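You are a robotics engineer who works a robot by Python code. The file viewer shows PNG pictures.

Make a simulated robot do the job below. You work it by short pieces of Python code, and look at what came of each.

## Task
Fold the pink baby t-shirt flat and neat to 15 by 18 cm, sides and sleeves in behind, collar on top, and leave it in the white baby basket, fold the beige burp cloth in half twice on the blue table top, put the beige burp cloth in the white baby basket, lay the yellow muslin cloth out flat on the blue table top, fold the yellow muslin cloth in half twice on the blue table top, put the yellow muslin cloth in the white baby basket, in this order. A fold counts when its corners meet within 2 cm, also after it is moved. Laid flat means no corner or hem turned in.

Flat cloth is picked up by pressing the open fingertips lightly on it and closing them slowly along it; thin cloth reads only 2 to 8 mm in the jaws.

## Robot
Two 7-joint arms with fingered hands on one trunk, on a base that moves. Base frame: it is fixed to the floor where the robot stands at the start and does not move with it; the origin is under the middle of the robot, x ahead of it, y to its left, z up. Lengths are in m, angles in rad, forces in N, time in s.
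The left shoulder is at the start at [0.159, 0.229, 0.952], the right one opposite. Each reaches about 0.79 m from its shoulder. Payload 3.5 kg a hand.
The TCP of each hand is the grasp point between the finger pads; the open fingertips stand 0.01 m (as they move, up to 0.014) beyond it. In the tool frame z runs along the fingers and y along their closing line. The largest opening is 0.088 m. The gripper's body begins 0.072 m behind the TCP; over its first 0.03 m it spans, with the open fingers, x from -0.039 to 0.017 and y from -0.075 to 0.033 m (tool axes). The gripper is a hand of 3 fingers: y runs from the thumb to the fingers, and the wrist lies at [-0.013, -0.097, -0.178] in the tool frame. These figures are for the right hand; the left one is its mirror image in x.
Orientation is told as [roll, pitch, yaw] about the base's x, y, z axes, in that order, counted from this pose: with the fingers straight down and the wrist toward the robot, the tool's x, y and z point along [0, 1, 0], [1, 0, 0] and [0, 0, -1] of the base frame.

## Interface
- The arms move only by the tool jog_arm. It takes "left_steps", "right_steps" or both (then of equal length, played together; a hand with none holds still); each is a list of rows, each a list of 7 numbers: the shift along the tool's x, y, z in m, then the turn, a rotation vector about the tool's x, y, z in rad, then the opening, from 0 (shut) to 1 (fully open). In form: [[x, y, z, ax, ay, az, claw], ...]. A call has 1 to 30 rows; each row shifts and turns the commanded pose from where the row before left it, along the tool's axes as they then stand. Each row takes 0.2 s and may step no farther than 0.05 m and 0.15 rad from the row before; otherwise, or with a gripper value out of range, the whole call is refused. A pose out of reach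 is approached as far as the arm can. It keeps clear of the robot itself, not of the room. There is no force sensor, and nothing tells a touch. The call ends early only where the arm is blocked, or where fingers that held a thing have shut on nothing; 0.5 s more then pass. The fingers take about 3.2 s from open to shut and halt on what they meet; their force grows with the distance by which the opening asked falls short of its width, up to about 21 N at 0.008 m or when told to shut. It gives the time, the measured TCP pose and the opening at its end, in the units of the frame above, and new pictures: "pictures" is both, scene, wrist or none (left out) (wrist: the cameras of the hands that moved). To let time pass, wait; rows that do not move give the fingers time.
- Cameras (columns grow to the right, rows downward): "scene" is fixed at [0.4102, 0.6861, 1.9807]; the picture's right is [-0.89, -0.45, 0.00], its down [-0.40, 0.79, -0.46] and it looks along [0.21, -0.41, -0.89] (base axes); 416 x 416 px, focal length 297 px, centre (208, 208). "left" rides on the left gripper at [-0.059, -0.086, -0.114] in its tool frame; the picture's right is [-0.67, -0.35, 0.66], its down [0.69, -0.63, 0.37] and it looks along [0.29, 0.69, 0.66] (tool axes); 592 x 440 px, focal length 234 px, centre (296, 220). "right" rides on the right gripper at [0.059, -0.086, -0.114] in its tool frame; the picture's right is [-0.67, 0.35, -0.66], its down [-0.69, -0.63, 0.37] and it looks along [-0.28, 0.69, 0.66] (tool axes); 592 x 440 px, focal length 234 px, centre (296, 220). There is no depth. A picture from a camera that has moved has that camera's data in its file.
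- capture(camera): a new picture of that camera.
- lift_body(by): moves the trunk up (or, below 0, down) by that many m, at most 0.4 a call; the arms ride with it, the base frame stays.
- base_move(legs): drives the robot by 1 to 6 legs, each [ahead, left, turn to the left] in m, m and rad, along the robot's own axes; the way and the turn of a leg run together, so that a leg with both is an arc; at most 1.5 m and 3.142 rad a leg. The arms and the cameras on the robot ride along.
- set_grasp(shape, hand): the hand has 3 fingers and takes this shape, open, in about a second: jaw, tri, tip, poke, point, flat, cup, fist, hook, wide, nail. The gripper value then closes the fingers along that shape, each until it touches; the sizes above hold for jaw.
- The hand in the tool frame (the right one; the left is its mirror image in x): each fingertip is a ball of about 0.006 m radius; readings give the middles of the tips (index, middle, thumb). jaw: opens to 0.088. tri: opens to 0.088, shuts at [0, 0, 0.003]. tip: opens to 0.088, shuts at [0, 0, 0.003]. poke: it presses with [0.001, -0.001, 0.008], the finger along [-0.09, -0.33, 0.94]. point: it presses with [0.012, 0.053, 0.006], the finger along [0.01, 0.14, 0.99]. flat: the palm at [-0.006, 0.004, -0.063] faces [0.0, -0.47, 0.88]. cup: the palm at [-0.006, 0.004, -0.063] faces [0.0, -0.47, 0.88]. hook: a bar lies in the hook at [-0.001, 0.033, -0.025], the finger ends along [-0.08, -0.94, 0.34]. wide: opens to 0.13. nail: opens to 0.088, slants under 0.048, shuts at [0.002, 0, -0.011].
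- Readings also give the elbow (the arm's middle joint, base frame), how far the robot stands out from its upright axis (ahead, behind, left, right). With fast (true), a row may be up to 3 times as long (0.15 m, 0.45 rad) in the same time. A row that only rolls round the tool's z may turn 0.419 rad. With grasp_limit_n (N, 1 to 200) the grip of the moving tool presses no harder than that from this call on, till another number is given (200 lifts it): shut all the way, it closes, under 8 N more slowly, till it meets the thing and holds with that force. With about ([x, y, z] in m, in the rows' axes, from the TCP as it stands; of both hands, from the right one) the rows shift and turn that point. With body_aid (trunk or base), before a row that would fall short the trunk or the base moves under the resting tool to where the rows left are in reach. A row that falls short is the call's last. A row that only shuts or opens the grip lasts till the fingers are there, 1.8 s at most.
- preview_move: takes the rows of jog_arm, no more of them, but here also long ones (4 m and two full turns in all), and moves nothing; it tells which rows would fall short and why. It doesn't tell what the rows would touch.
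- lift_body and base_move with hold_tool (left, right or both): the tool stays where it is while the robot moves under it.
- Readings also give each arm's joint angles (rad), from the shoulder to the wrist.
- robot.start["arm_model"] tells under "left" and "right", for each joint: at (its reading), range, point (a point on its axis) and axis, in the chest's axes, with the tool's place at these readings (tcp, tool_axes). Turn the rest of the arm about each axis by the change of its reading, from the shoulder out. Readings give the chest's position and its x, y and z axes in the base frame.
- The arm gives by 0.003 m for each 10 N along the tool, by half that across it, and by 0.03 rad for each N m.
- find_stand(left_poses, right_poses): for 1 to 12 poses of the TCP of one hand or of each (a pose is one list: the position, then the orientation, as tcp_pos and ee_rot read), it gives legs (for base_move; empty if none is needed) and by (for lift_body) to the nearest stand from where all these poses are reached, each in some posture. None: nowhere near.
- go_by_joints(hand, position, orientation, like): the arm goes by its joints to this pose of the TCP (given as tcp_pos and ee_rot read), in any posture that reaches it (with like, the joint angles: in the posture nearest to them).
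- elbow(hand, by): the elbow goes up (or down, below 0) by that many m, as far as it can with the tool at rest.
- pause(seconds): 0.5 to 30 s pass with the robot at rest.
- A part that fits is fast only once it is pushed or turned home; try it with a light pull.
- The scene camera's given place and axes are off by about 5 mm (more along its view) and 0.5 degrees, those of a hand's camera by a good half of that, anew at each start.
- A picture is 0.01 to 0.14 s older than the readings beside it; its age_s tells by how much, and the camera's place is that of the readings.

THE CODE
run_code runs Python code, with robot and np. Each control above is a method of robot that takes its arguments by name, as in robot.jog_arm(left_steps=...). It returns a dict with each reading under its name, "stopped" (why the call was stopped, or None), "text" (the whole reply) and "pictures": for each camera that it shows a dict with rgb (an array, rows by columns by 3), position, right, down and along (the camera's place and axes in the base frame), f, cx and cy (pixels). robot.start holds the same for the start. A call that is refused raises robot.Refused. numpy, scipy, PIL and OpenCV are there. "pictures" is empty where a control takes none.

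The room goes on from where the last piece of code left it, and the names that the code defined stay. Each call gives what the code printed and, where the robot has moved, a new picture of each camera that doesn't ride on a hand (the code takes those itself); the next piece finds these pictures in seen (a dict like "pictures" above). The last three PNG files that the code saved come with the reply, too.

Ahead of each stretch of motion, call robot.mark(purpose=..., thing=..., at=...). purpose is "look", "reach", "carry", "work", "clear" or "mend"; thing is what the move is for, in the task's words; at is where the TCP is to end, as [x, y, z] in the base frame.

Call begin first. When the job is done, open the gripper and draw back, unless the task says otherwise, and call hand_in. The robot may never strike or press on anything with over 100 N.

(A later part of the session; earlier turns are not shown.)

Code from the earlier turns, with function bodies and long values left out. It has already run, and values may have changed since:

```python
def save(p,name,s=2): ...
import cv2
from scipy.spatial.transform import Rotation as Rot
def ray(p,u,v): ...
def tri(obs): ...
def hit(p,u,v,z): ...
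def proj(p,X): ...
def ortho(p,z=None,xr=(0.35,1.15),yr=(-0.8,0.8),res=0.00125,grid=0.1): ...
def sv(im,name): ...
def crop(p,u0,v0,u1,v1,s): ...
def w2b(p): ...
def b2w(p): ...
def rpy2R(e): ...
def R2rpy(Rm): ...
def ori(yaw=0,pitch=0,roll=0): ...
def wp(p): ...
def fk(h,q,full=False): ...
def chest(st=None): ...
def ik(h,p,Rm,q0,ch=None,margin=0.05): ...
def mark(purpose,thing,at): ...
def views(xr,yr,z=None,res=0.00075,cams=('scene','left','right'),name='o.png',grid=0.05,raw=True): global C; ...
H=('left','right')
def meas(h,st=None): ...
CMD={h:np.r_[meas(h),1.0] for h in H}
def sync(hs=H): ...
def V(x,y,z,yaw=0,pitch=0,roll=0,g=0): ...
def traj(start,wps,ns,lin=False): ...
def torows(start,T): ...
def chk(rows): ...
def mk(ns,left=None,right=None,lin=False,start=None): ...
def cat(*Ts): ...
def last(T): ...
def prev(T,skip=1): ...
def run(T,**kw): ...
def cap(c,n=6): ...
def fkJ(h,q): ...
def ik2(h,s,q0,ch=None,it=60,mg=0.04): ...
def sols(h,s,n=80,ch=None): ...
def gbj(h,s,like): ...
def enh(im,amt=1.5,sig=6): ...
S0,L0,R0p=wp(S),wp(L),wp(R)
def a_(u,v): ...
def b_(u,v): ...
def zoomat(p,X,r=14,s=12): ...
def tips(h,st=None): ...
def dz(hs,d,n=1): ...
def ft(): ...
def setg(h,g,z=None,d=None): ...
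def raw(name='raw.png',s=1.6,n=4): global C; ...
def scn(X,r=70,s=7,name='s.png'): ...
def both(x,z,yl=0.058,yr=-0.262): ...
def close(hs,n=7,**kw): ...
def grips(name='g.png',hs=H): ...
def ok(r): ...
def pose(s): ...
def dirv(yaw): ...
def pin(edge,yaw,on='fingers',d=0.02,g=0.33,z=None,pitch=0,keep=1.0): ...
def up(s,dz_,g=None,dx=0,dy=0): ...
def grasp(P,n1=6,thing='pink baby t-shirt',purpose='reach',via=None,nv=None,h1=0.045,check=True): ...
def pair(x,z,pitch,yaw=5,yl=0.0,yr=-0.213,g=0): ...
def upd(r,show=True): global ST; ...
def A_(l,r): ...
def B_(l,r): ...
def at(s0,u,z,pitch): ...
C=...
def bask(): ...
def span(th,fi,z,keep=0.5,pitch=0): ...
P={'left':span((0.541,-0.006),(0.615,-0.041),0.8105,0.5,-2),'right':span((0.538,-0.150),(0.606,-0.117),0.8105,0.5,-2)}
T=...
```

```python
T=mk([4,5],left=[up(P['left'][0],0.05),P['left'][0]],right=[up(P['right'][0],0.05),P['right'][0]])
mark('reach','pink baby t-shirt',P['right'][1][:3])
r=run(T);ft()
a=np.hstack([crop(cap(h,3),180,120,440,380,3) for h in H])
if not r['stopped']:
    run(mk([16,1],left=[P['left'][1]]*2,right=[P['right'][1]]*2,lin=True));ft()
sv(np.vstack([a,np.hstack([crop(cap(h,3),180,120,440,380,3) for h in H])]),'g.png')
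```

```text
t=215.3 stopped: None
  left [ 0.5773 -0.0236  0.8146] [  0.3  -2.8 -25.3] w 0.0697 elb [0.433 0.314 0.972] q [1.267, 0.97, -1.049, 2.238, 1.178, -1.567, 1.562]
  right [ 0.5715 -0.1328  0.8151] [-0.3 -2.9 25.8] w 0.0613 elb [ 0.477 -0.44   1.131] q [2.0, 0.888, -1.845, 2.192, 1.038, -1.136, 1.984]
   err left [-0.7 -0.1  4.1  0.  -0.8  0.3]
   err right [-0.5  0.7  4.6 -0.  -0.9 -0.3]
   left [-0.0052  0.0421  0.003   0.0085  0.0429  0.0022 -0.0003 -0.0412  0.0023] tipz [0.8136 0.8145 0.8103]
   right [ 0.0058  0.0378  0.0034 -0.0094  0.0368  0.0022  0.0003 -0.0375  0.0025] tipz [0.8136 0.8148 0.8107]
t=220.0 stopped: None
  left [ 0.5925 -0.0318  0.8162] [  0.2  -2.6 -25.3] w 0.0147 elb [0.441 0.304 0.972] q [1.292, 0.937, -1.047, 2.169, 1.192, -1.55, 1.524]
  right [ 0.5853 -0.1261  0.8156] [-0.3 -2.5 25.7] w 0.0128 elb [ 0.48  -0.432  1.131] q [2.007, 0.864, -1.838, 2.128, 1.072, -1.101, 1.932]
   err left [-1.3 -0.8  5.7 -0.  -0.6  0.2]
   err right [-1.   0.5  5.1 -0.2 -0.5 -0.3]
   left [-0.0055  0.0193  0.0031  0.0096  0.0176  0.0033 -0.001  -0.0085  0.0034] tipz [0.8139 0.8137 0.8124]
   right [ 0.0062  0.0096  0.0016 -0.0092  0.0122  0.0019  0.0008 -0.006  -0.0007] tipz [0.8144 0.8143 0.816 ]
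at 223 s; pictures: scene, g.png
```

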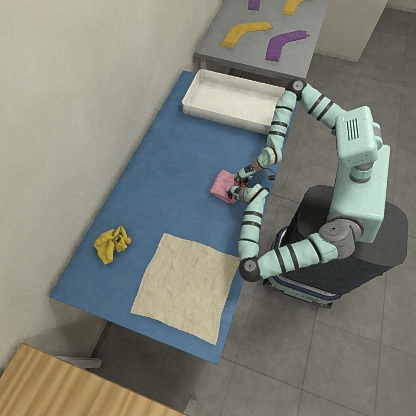

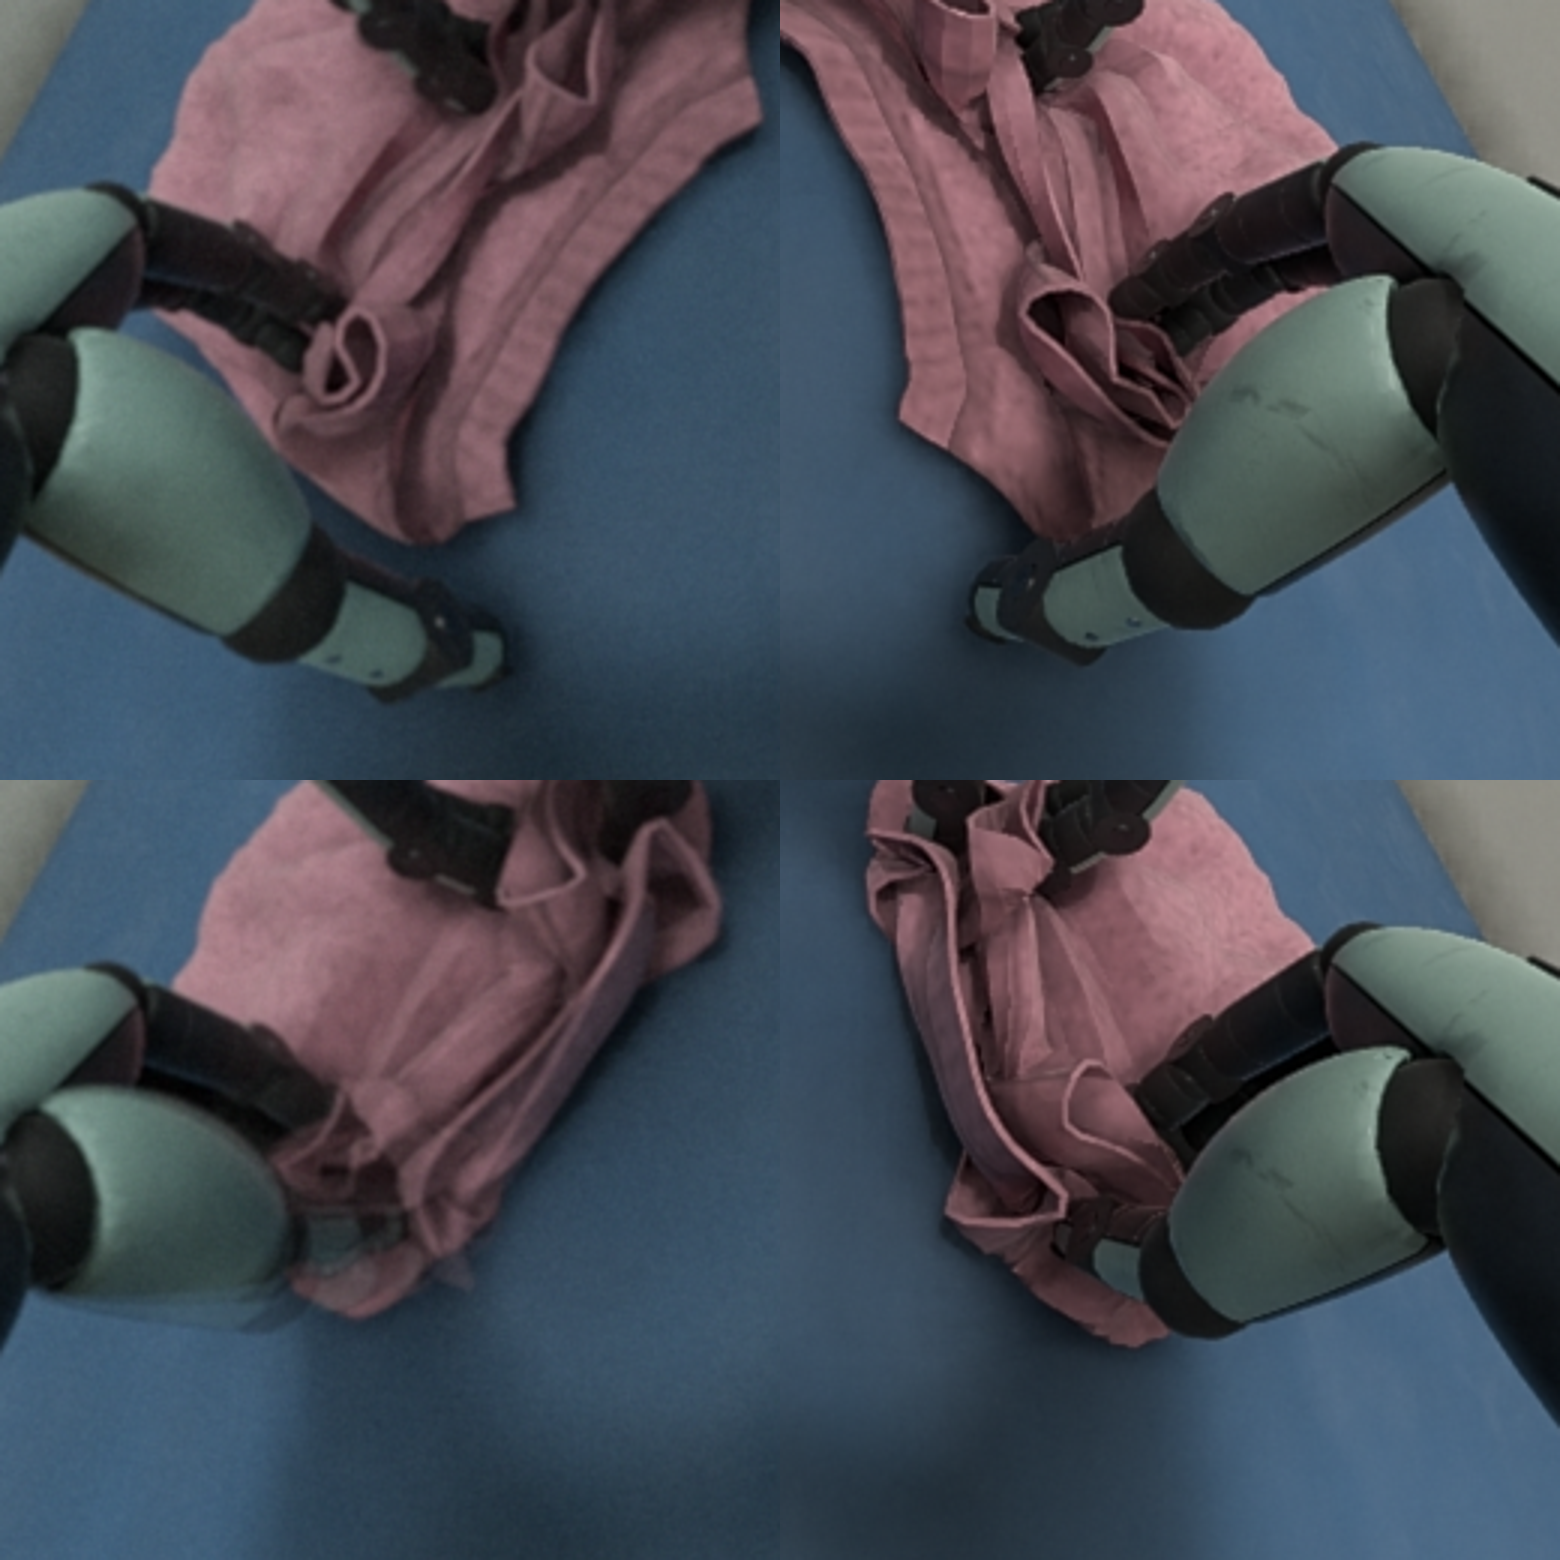

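```python
l,r_=CMD['left'].copy(),CMD['right'].copy()
T=mk([4,5],left=[up(l,0.03,dx=0.002,dy=0.002),up(l,0.10,dx=0.02,dy=0.005)],right=[up(r_,0.03,dx=0.004,dy=-0.002),up(r_,0.10,dx=0.024,dy=-0.005)])
mark('carry','pink baby t-shirt',[0.66,-0.63,0.84])
if ok(prev(T)):
    run(T);ft();raw();scn([0.62,-0.08,0.85],r=45,s=10)
```

```text
left n 9 max step (np.float64(0.019), np.float64(0.0))
right n 9 max step (np.float64(0.019), np.float64(0.0))
every row is in reach
left fingertips at the last pose, as now bent (base frame): [[0.627, 0.038, 0.909], [0.63, 0.053, 0.909], [0.614, 0.047, 0.91]]
right fingertips at the last pose, as now bent (base frame): [[0.628, -0.047, 0.909], [0.636, -0.057, 0.91], [0.616, -0.059, 0.91]]
t=227.0 stopped: None
  left [ 0.6134 -0.0261  0.9117] [  0.2  -2.1 -25.3] w 0.0027 elb [0.454 0.304 1.037] q [1.513, 1.009, -0.958, 2.122, 1.527, -1.637, 1.489]
  right [ 0.6098 -0.1313  0.9109] [-0.2 -2.  25.8] w 0.0107 elb [ 0.45  -0.446  1.194] q [2.232, 0.974, -1.799, 2.077, 1.433, -1.031, 1.648]
   err left [-0.4 -0.1  1.2  0.  -0.1  0.2]
   err right [-0.5  0.2  0.4 -0.1 -0.  -0.2]
   left [-0.0058  0.0164  0.0031  0.0098  0.0151  0.0028 -0.0019  0.0029  0.0018] tipz [0.9092 0.9095 0.91  ]
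   right [ 0.0052  0.0102  0.0034 -0.0086  0.0114  0.0025  0.0008 -0.0057  0.0002] tipz [0.9078 0.9088 0.9105]
at 233 s; pictures: scene, raw.png, s.png
```

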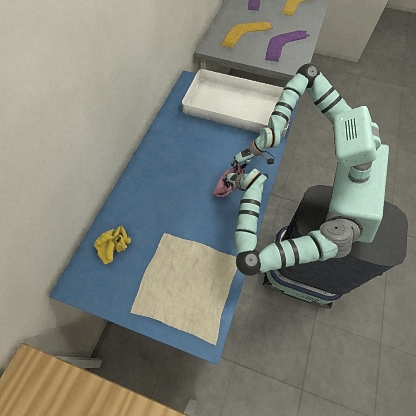

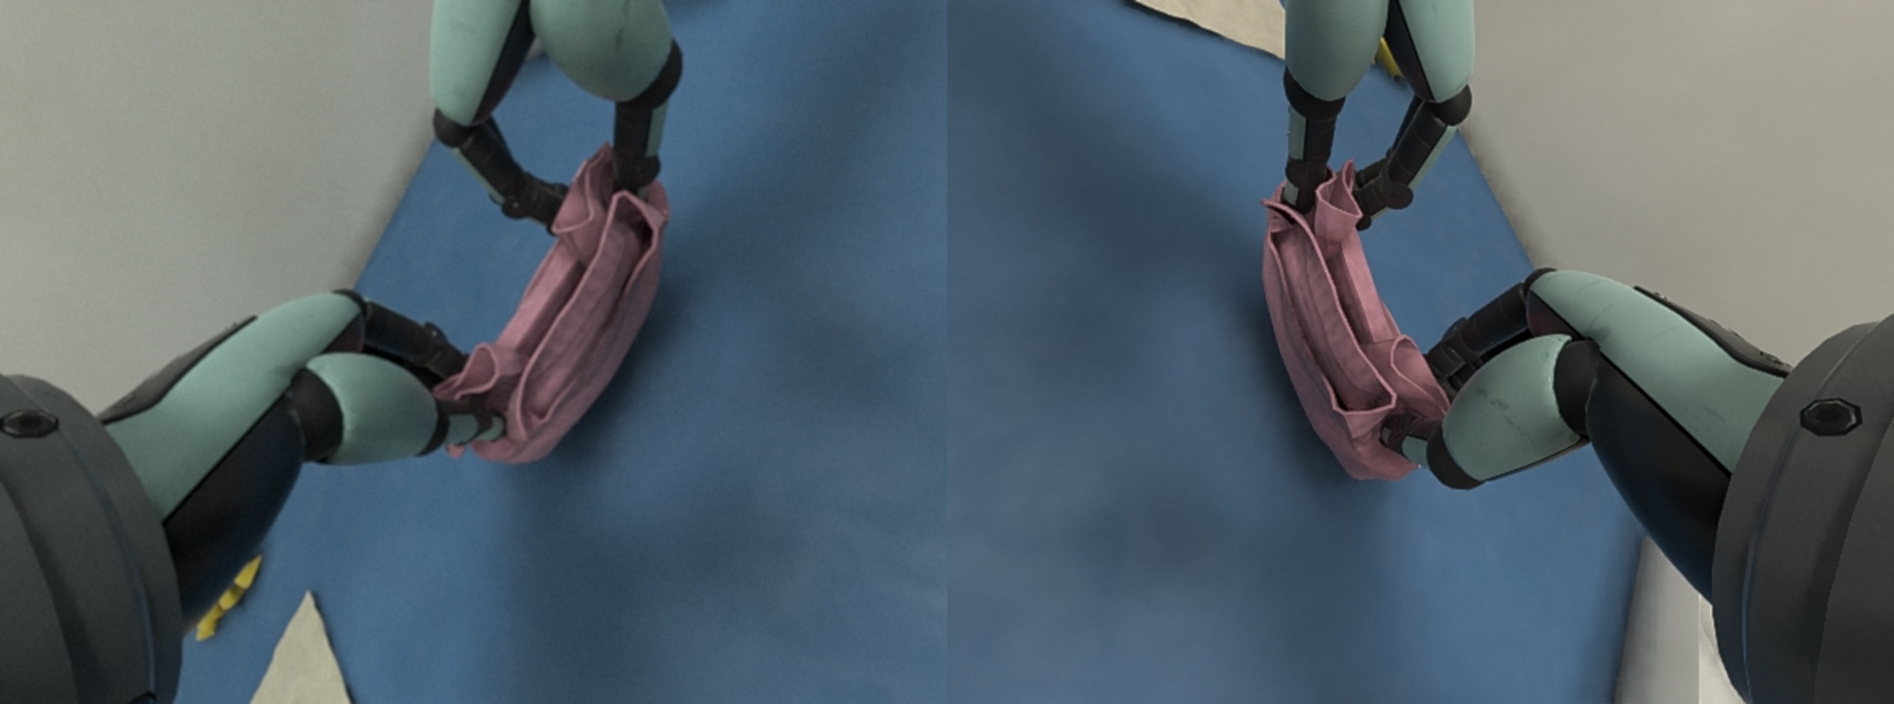

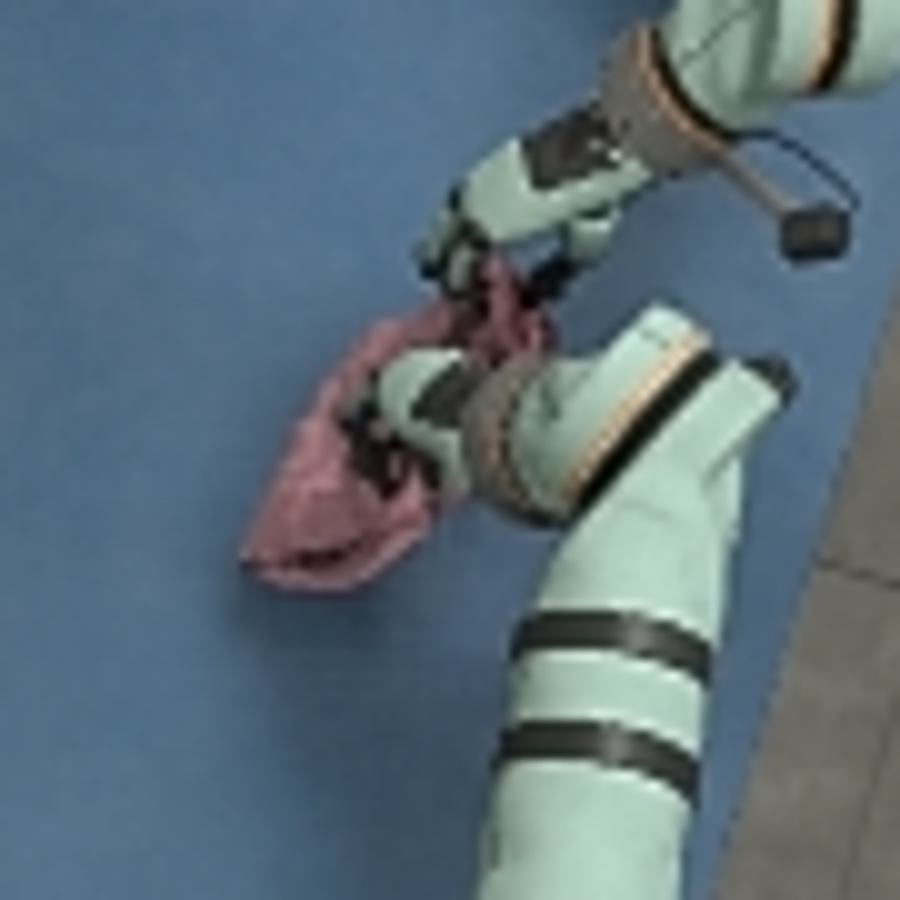

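```python
l,r_=CMD['left'].copy(),CMD['right'].copy()
def orient_about_y(s,deg):
    Rm=Rot.from_euler('y',deg,degrees=True).as_matrix()@ori(*s[3:6]);e=np.degrees(R2rpy(Rm));s=s.copy();s[3:6]=e[2],e[1],e[0];return s
LB,RB=l.copy(),r_.copy()
def pk(x,z,tilt,dy=0.0,g=0):
    o=[]
    for s in (LB,RB):
        s=orient_about_y(s,tilt);s[0]=x+(s[0]-0.612);s[2]=z;s[1]+=dy;s[6]=g;o.append(s)
    return o
seq=[pk(0.61,0.98,4),pk(0.585,1.06,12)]
T=mk([4,5],left=[s[0] for s in seq],right=[s[1] for s in seq])
mark('carry','pink baby t-shirt',[0.66,-0.635,0.84])
if ok(prev(T)):
    r=run(T)
    if not r['stopped']:
        upd(robot.base_move(legs=[[0,-0.5,0]]));sync();print(chest()[0]);ft();raw();scn([0.62,-0.58,0.95],r=55,s=8)
```

```text
left n 9 max step (np.float64(0.023), np.float64(0.036))
right n 9 max step (np.float64(0.023), np.float64(0.036))
every row is in reach
left fingertips at the last pose, as now bent (base frame): [[0.598, 0.035, 1.056], [0.601, 0.05, 1.055], [0.586, 0.043, 1.059]]
right fingertips at the last pose, as now bent (base frame): [[0.6, -0.05, 1.057], [0.608, -0.061, 1.057], [0.589, -0.062, 1.061]]
t=235.8 stopped: None
  left [ 0.5856 -0.0263  1.0614] [ -5.1   8.7 -25.7] w 0.0027 elb [0.449 0.284 1.147] q [1.936, 1.058, -0.951, 1.874, 2.224, -1.864, 1.489]
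  right [ 0.5827 -0.1317  1.0601] [ 5.2  8.5 26.2] w 0.0092 elb [ 0.405 -0.449  1.255] q [2.489, 1.042, -1.676, 1.838, 2.272, -1.286, 1.239]
   err left [-1.2 -0.3  1.4 -0.1 -0.1  0.1]
   err right [-0.6 -0.2  0.1 -0.  -0.3 -0.1]
t=239.3 stopped: None
  left [ 0.5857 -0.5206  1.0606] [ -5.2   8.6 -25.6] w 0.0027 elb [ 0.448 -0.213  1.146] q [1.936, 1.058, -0.951, 1.874, 2.22, -1.864, 1.489]
  right [ 0.5823 -0.6259  1.0604] [ 5.1  8.5 26.4] w 0.009 elb [ 0.406 -0.945  1.255] q [2.491, 1.044, -1.676, 1.84, 2.272, -1.286, 1.241]
[ 0.1443 -0.5956  1.0476]
   left [-0.0058  0.0164  0.0031  0.0098  0.0151  0.0028 -0.0019  0.0029  0.0018] tipz [1.0556 1.0547 1.0586]
   right [ 0.0018  0.0096  0.003  -0.0087  0.0105  0.0025 -0.0016 -0.0061  0.0011] tipz [1.0562 1.0556 1.0601]
at 243 s; pictures: scene, raw.png, s.png
```

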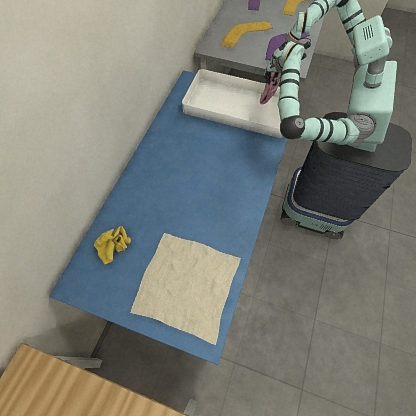

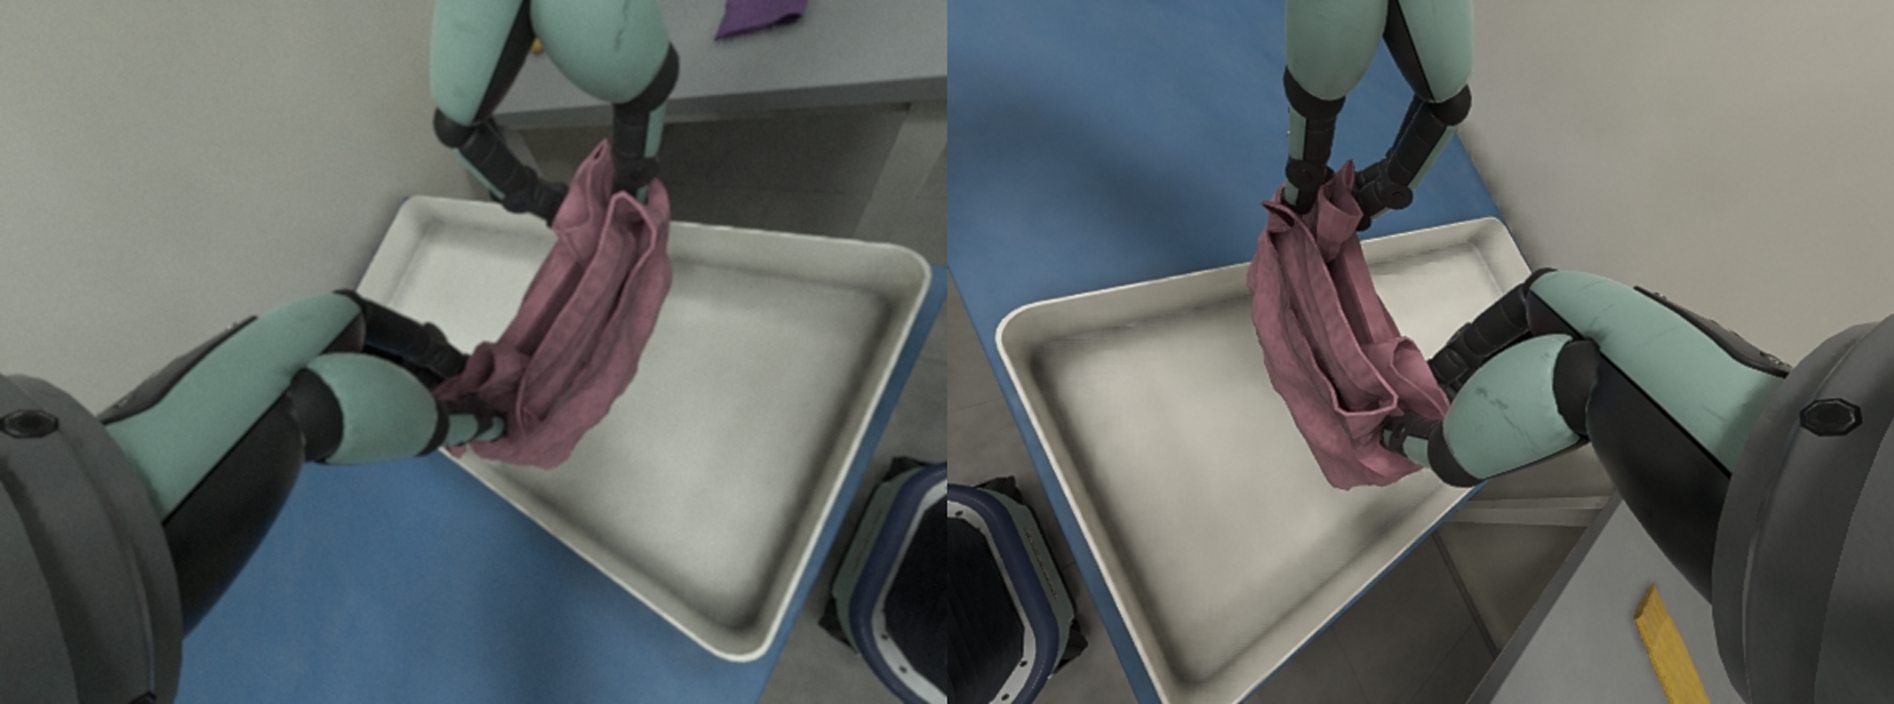

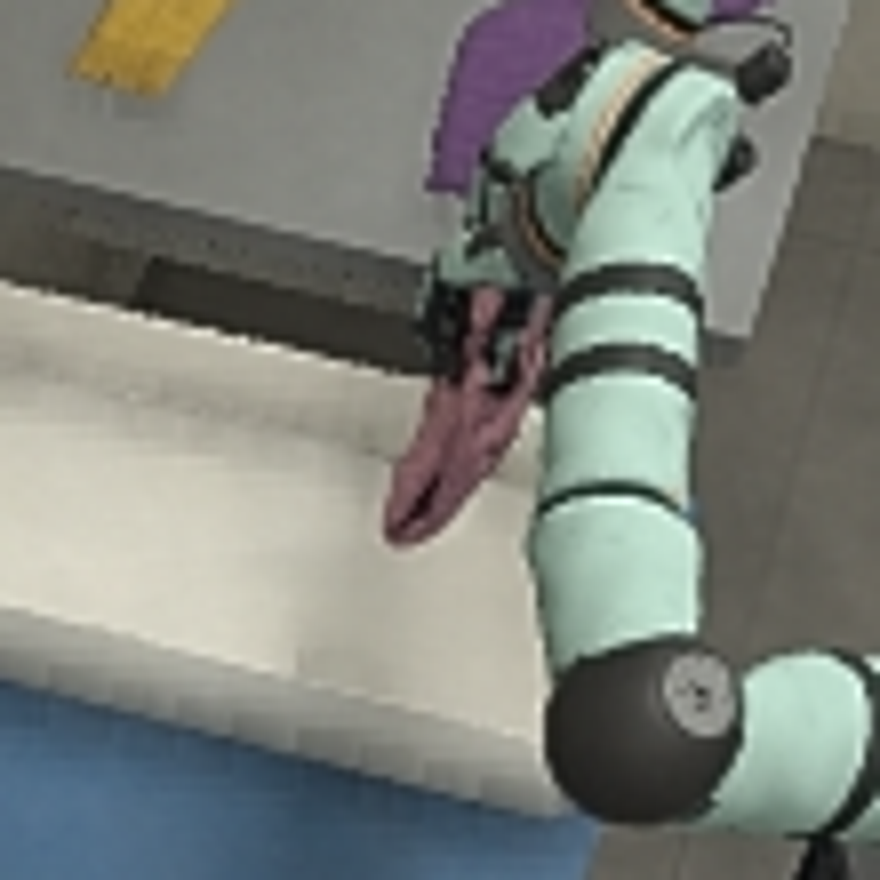

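```python
Cs=C['scene'];u,v=proj(Cs,np.array([0.62,-0.58,0.95])).astype(int)
d=ray(Cs,u-55+402/8,v-55+546/8)
for y in (-0.495,-0.51): print(Cs['position']+d*(y-Cs['position'][1])/d[1])
Cl,Cr=C['left'],C['right']
print('near-left rim',tri([(Cl,742/1.6,660/1.6),(Cr,(1000-947)/1.6,322/1.6)]))
sv(np.hstack([ortho(C[c],z=0.872,xr=(0.42,1.1),yr=(-0.8,-0.38),res=0.0009,grid=0.05) for c in ('left','right')]+[ortho(C[c],z=0.808,xr=(0.42,1.1),yr=(-0.8,-0.38),res=0.0009,grid=0.05) for c in ('left','right')]),'o.png')
```

```text
[ 0.6207 -0.495   0.9421]
[ 0.6225 -0.51    0.9283]
near-left rim (array([ 0.4674, -0.4611,  0.871 ]), [0.0015, 0.0015])
at 243 s; pictures: o.png
```

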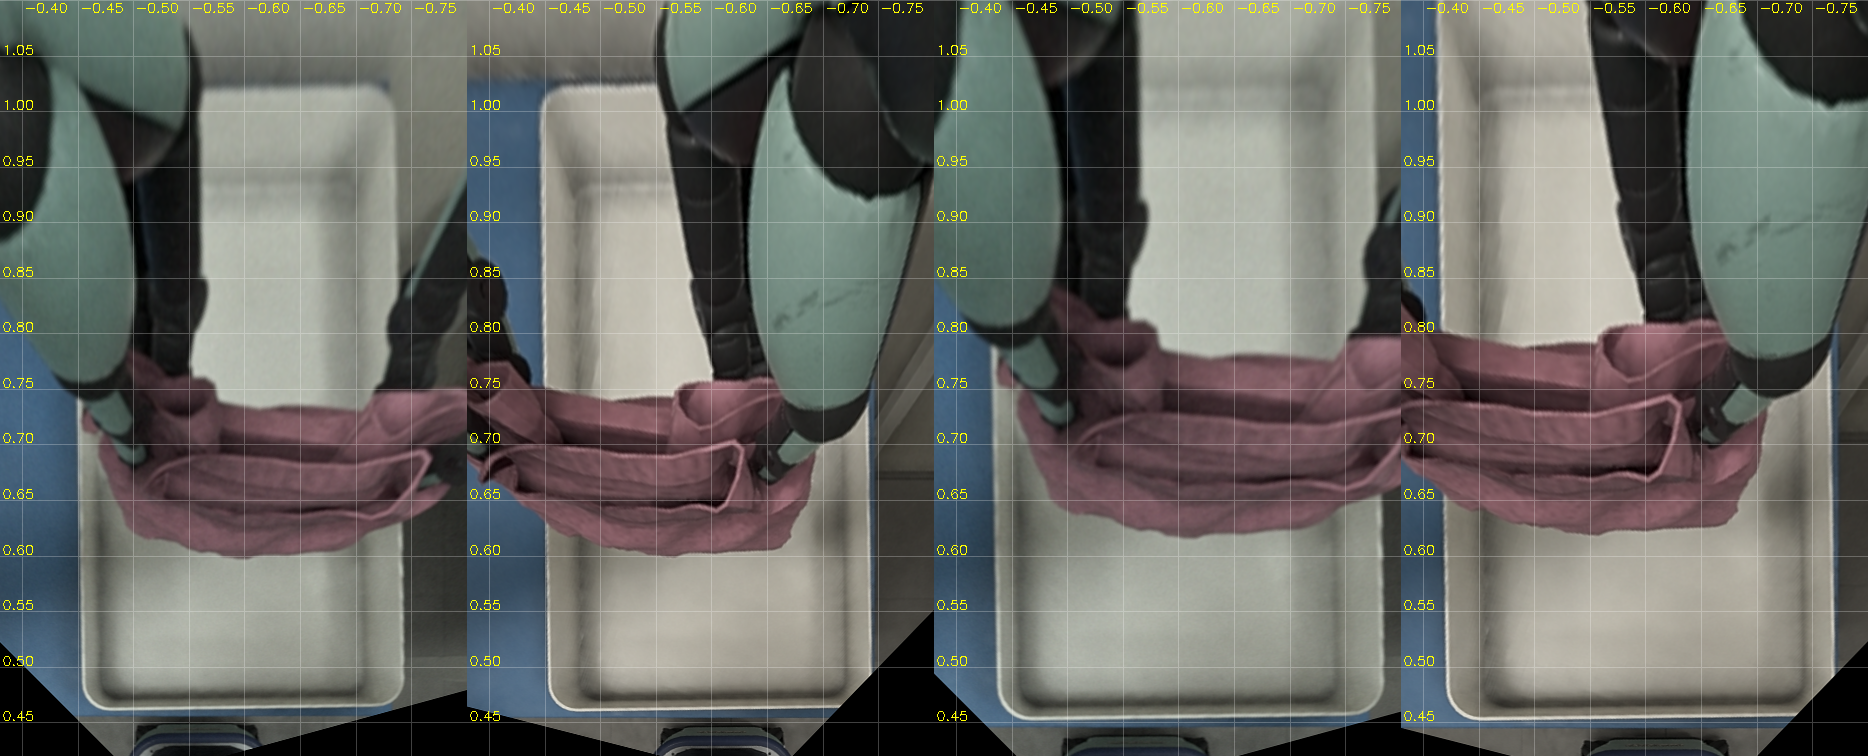

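```python
dyb=-0.4945-0.02
seq=[pk(0.53,0.99,30,dyb),pk(0.525,0.945,33,dyb),pk(0.58,0.927,35,dyb),pk(0.635,0.888,35,dyb),pk(0.667,0.857,33,dyb),pk(0.677,0.843,30,dyb)]
T=mk([6,4,5,5,3,3],left=[s[0] for s in seq],right=[s[1] for s in seq])
mark('carry','pink baby t-shirt',T['right'][-1,:3])
if ok(prev(T)):
    r=run(T);ft();views((0.44,0.8),(-0.78,-0.42),z=0.83,res=0.0006)
```

```text
left n 26 max step (np.float64(0.021), np.float64(0.074))
right n 26 max step (np.float64(0.021), np.float64(0.074))
every row is in reach
left fingertips at the last pose, as now bent (base frame): [[0.752, -0.465, 0.835], [0.754, -0.451, 0.832], [0.741, -0.457, 0.841]]
right fingertips at the last pose, as now bent (base frame): [[0.755, -0.553, 0.837], [0.761, -0.562, 0.836], [0.746, -0.563, 0.845]]
t=248.6 stopped: None
  left [ 0.6789 -0.5422  0.8429] [-13.2  25.1 -28.1] w 0.0027 elb [ 0.491 -0.278  1.018] q [1.585, 0.7, -1.059, 1.325, 1.991, -1.669, 1.054]
  right [ 0.6756 -0.6474  0.8425] [13.9 25.  28.9] w 0.0086 elb [ 0.491 -0.904  1.117] q [1.97, 0.768, -1.733, 1.34, 2.314, -1.162, 0.799]
   err left [ 0.1 -1.8 -0.1 -0.   0.2  0.5]
   err right [ 0.3 -1.4 -0.5  0.2  0.2  0. ]
   left [-0.0058  0.0164  0.0031  0.0098  0.0151  0.0028 -0.0019  0.0029  0.0018] tipz [0.8344 0.832  0.8405]
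   right [ 0.0007  0.0092  0.0018 -0.0087  0.0105  0.0025 -0.0002 -0.006   0.0008] tipz [0.8372 0.834  0.8443]
at 249 s; pictures: scene, o.png, raw.png
```

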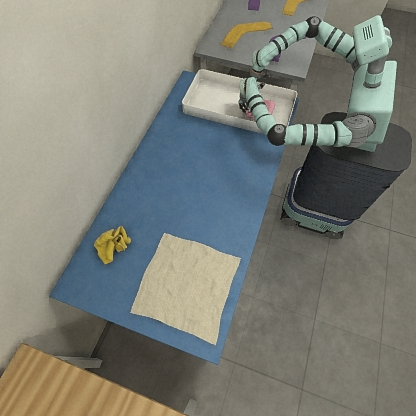

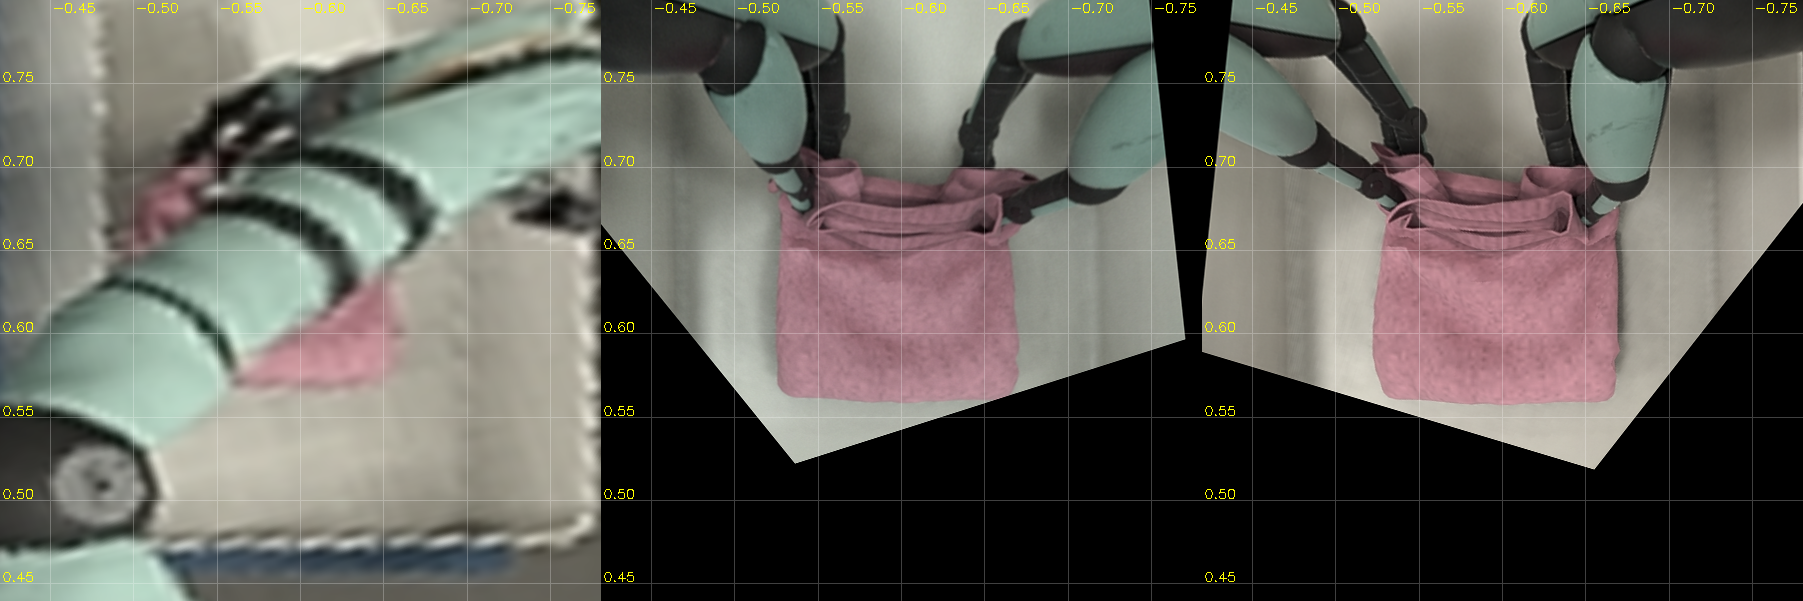

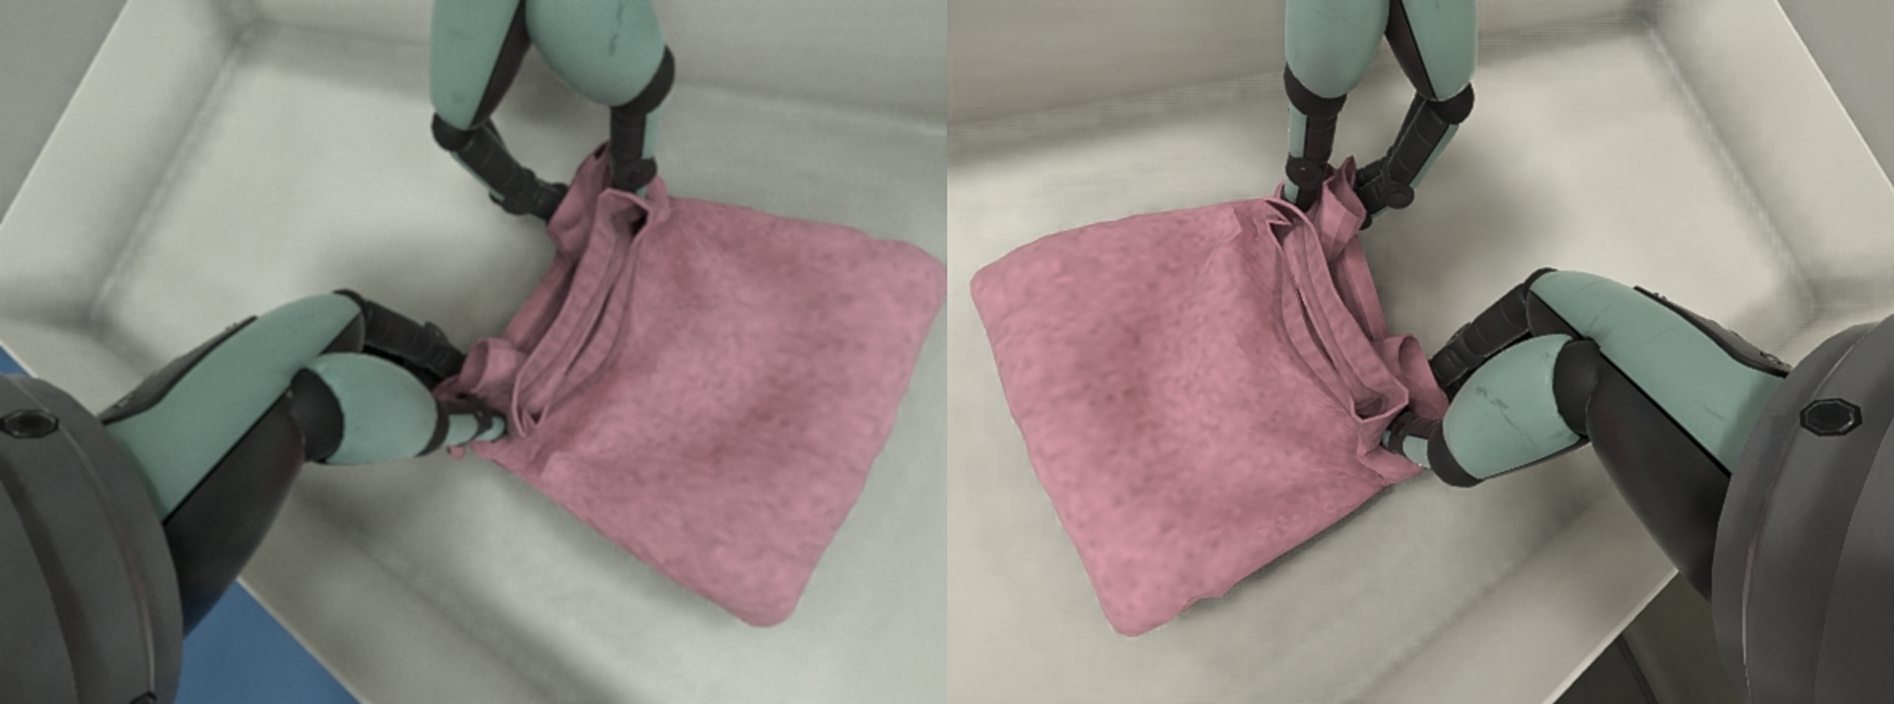

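```python
seq=[pk(0.688,0.838,30,dyb,0.3),pk(0.725,0.853,30,dyb,0.38),pk(0.76,0.89,20,dyb,0.38)]
for s,w in zip(seq,(0.0,0.008,0.025)): s[0][1]+=w;s[1][1]-=w
T=mk([7,5,4,6],left=[s[0] for s in seq]+[V(0.66,-0.46,0.99,-45,0,0,0.3)],right=[s[1] for s in seq]+[V(0.66,-0.73,0.99,45,0,0,0.3)])
mark('clear','pink baby t-shirt',T['right'][-1,:3])
if ok(prev(T)):
    r=run(T);views((0.48,0.82),(-0.77,-0.43),z=0.83,res=0.00055)
```

```text
left n 22 max step (np.float64(0.036), np.float64(0.108))
right n 22 max step (np.float64(0.035), np.float64(0.107))
every row is in reach
left fingertips at the last pose, as now bent (base frame): [[0.721, -0.392, 0.987], [0.729, -0.379, 0.987], [0.713, -0.38, 0.988]]
right fingertips at the last pose, as now bent (base frame): [[0.75, -0.637, 0.989], [0.758, -0.642, 0.989], [0.741, -0.65, 0.99]]
t=254.1 stopped: None
  left [ 0.66   -0.4619  0.9901] [  0.2   0.2 -45. ] w 0.0269 elb [ 0.436 -0.171  1.067] q [1.569, 1.124, -0.785, 1.794, 1.979, -1.564, 0.707]
  right [ 0.6597 -0.7313  0.9906] [-0.  -0.1 45. ] w 0.0277 elb [ 0.404 -1.024  1.174] q [2.126, 1.288, -1.58, 1.813, 2.112, -1.033, 0.475]
   err left [-0.  -1.9  0.1  0.   0.2  0.2]
   err right [-0.3 -1.3  0.6  0.  -0.1 -0. ]
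at 254 s; pictures: scene, o.png, raw.png
```

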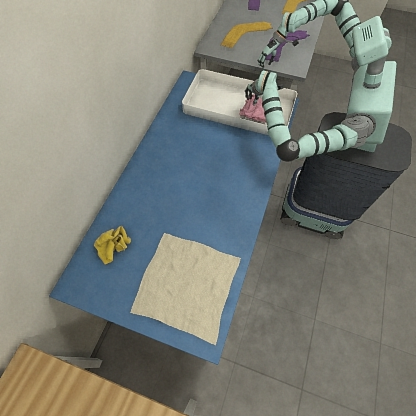

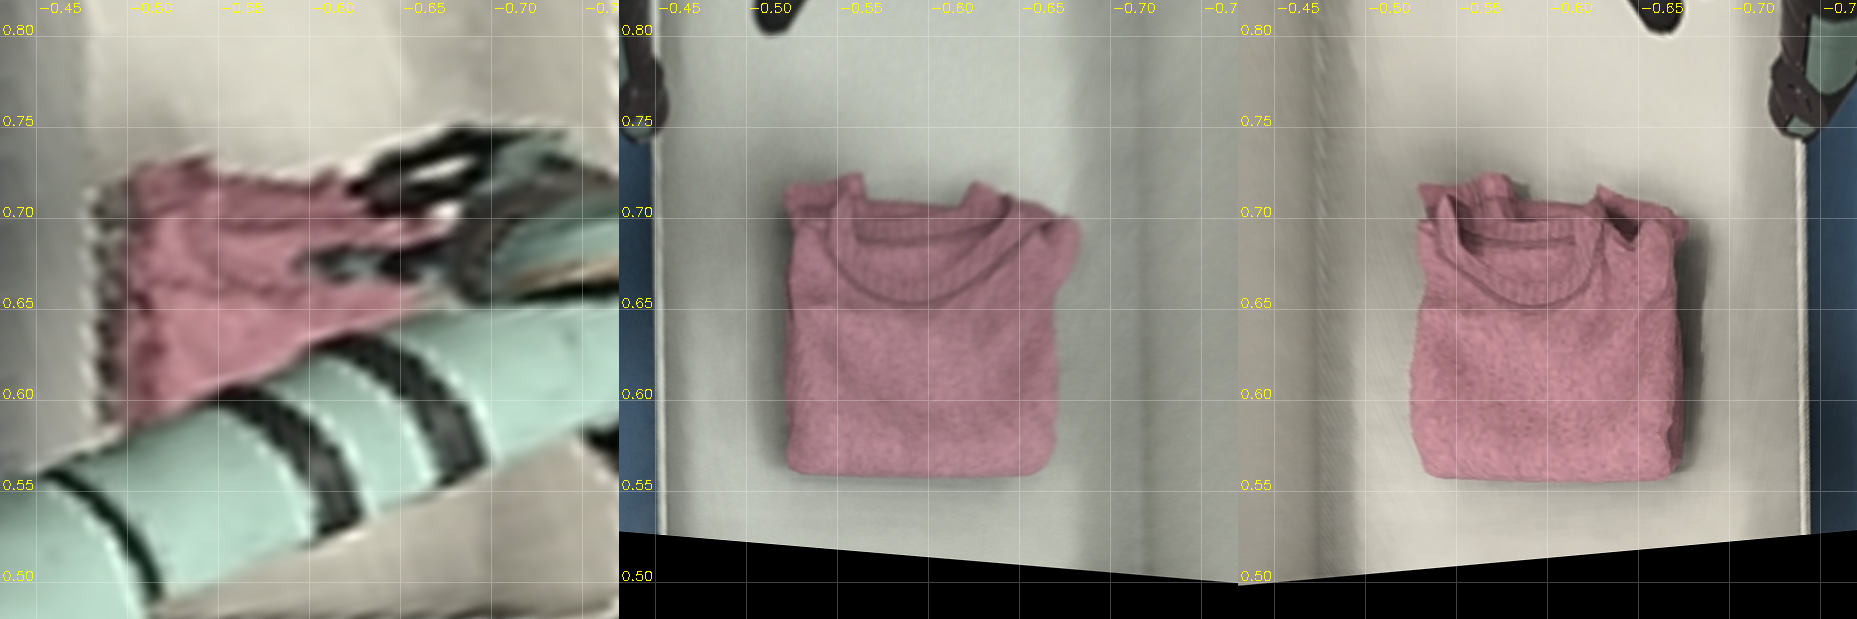

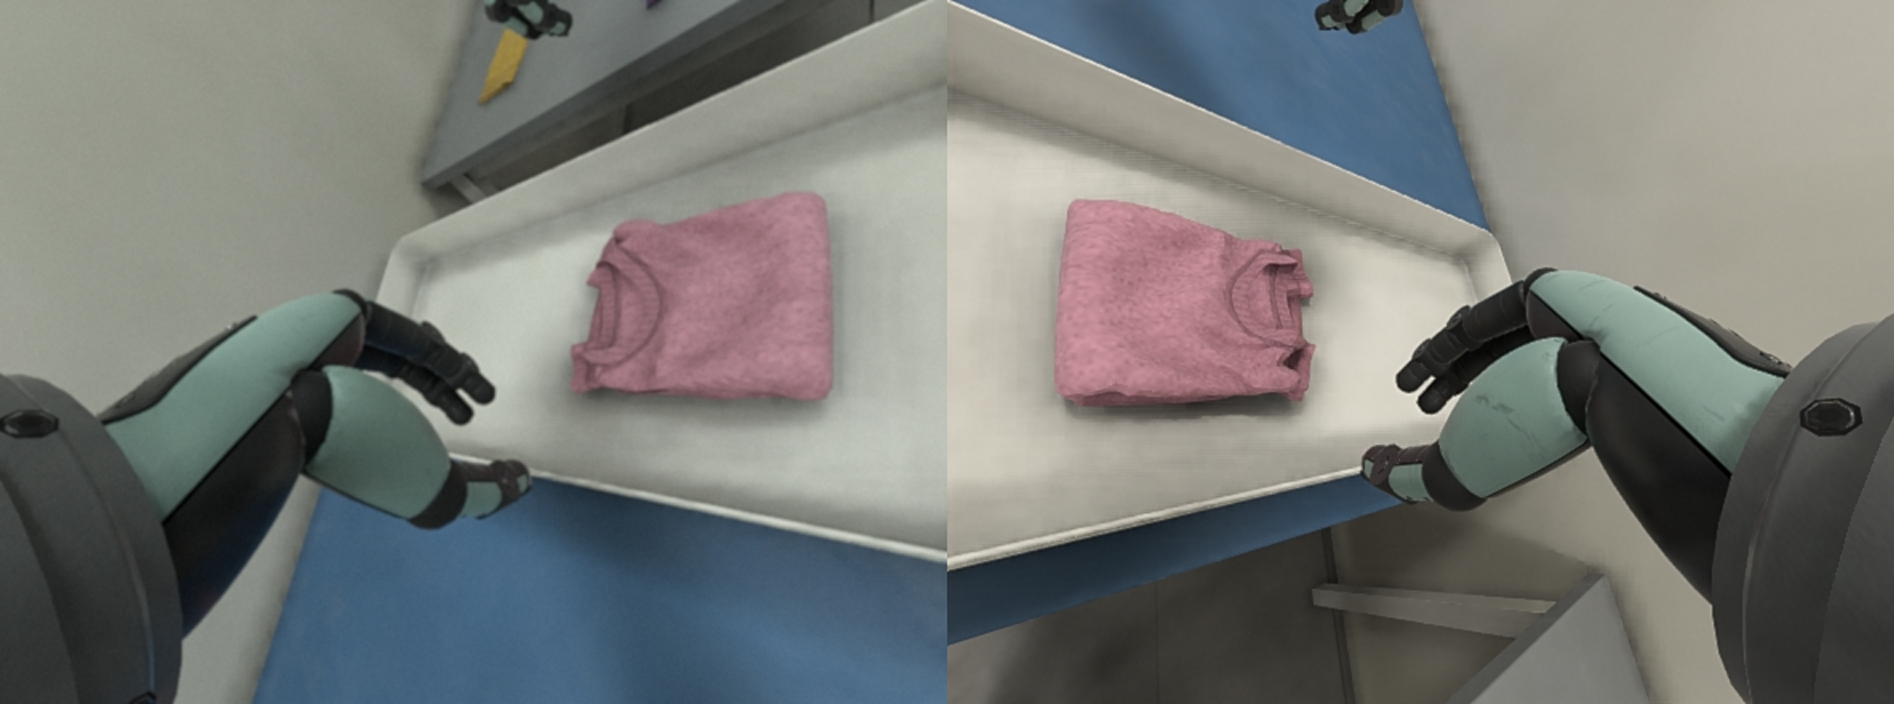

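```python
Cl,Cr=cap('left',16),cap('right',10)
sv(np.hstack([enh(crop(Cl,345,125,445,260,8),2,8),enh(crop(Cr,150,135,250,270,8),1.0,8)]),'a.png')
print(Cl['position'],Cr['position'])
def stereo(Cl,Cr,xr,yr,zr=(0.803,0.87),res=0.001,win=4,dz=0.0015):
    zs=np.arange(*zr,dz);cs=[]
    def nf(p,z):
        g=ortho(p,z=z,xr=xr,yr=yr,res=res,grid=0).astype(np.float32)
        g=np.log(g+10);g=cv2.GaussianBlur(g,(0,0),1.0);return g-cv2.GaussianBlur(g,(0,0),5)
    for z in zs:
        a,b=nf(Cl,z),nf(Cr,z);G=lambda m:cv2.GaussianBlur(m.sum(-1),(0,0),win)
        cs.append(G(a*b)/np.sqrt(G(a*a)*G(b*b)+1e-9))
    cs=np.array(cs);return zs[cs.argmax(0)],cs.max(0)
Z,Q=stereo(Cl,Cr,(0.54,0.75),(-0.69,-0.50),win=5)
np.set_printoptions(linewidth=200)
print('y',(-0.5-np.arange(10,190,10)*0.001).round(2))
for i in range(20,200,10): print('%.2f'%(0.75-i*0.001),' '.join('%3d'%((Z[i,j]-0.8)*1000) if Q[i,j]>0.55 else '  .' for j in range(10,190,10)))
```

```text
[ 0.5581 -0.4445  1.1045] [ 0.5578 -0.7501  1.1052]
y [-0.51 -0.52 -0.53 -0.54 -0.55 -0.56 -0.57 -0.58 -0.59 -0.6  -0.61 -0.62 -0.63 -0.64 -0.65 -0.66 -0.67 -0.68]
0.73   .   .  46   .  20   .   .   5   7  11  46   .   .  40  38  37  31  11
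0.72   .  56   .   .   .   .   .   5  10  17  22  23   .  34  35  32  28  17
0.71   .  14   .   .   .  11   .   .  11  14  20  68  62   .  59  29  28  26
0.70   .   .   .   .  37   .   .  23  11  19  26  67  68  14  16   .  26  28
0.69   .   .   .  17  35  37  20  29  13  20   .   .  64   .  50   .   .   .
0.68  68   .   .  32  35  37  26  28  28  28   .   .   .  47  47   .   .   .
0.67  68  58   .  32  29  28  28  28  28  28  28   .   .   .  47   .   .  65
0.66  68   .  50  31  28  28  28  29  28  23  28  29   .   .   .   .  65  65
0.65  68   .   .  31  31   7  29  32  29  28  29   .  32   .   .  20  20  65
0.64  68   .   .   .  32  34  55  32  34   .   .   .  32  32   .  10   .  64
0.63  67  58  56   .  29  31  55  31  35  38   .  37  34  34  56   .   8  64
0.62  67  58  56   .  29  29  28   .   .   .   .   .   .   .  32   .   5  64
0.61  67  58  59   .   .   .   .   .   .   .  14  31  32  31  34   .   3  64
0.60  65  58  61   .   .   .   .   .   .   .   .  31  31  32   .   .  53  64
0.59  68  56  58   .   .   .   .   .  34   .   .   .   .   .   .   .   .  53
0.58  67   .  59   .   .   .   .  40   .   .   .  35  37  38   .   .   .  55
0.57  67   .   .   .   .  37  47  40  64  38   .   .   .  37  13   .  68  68
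0.56  11   .  22  23  32  46  46  56  56  68  59   .   5   3   3   .  17  16
at 254 s; pictures: a.png
```

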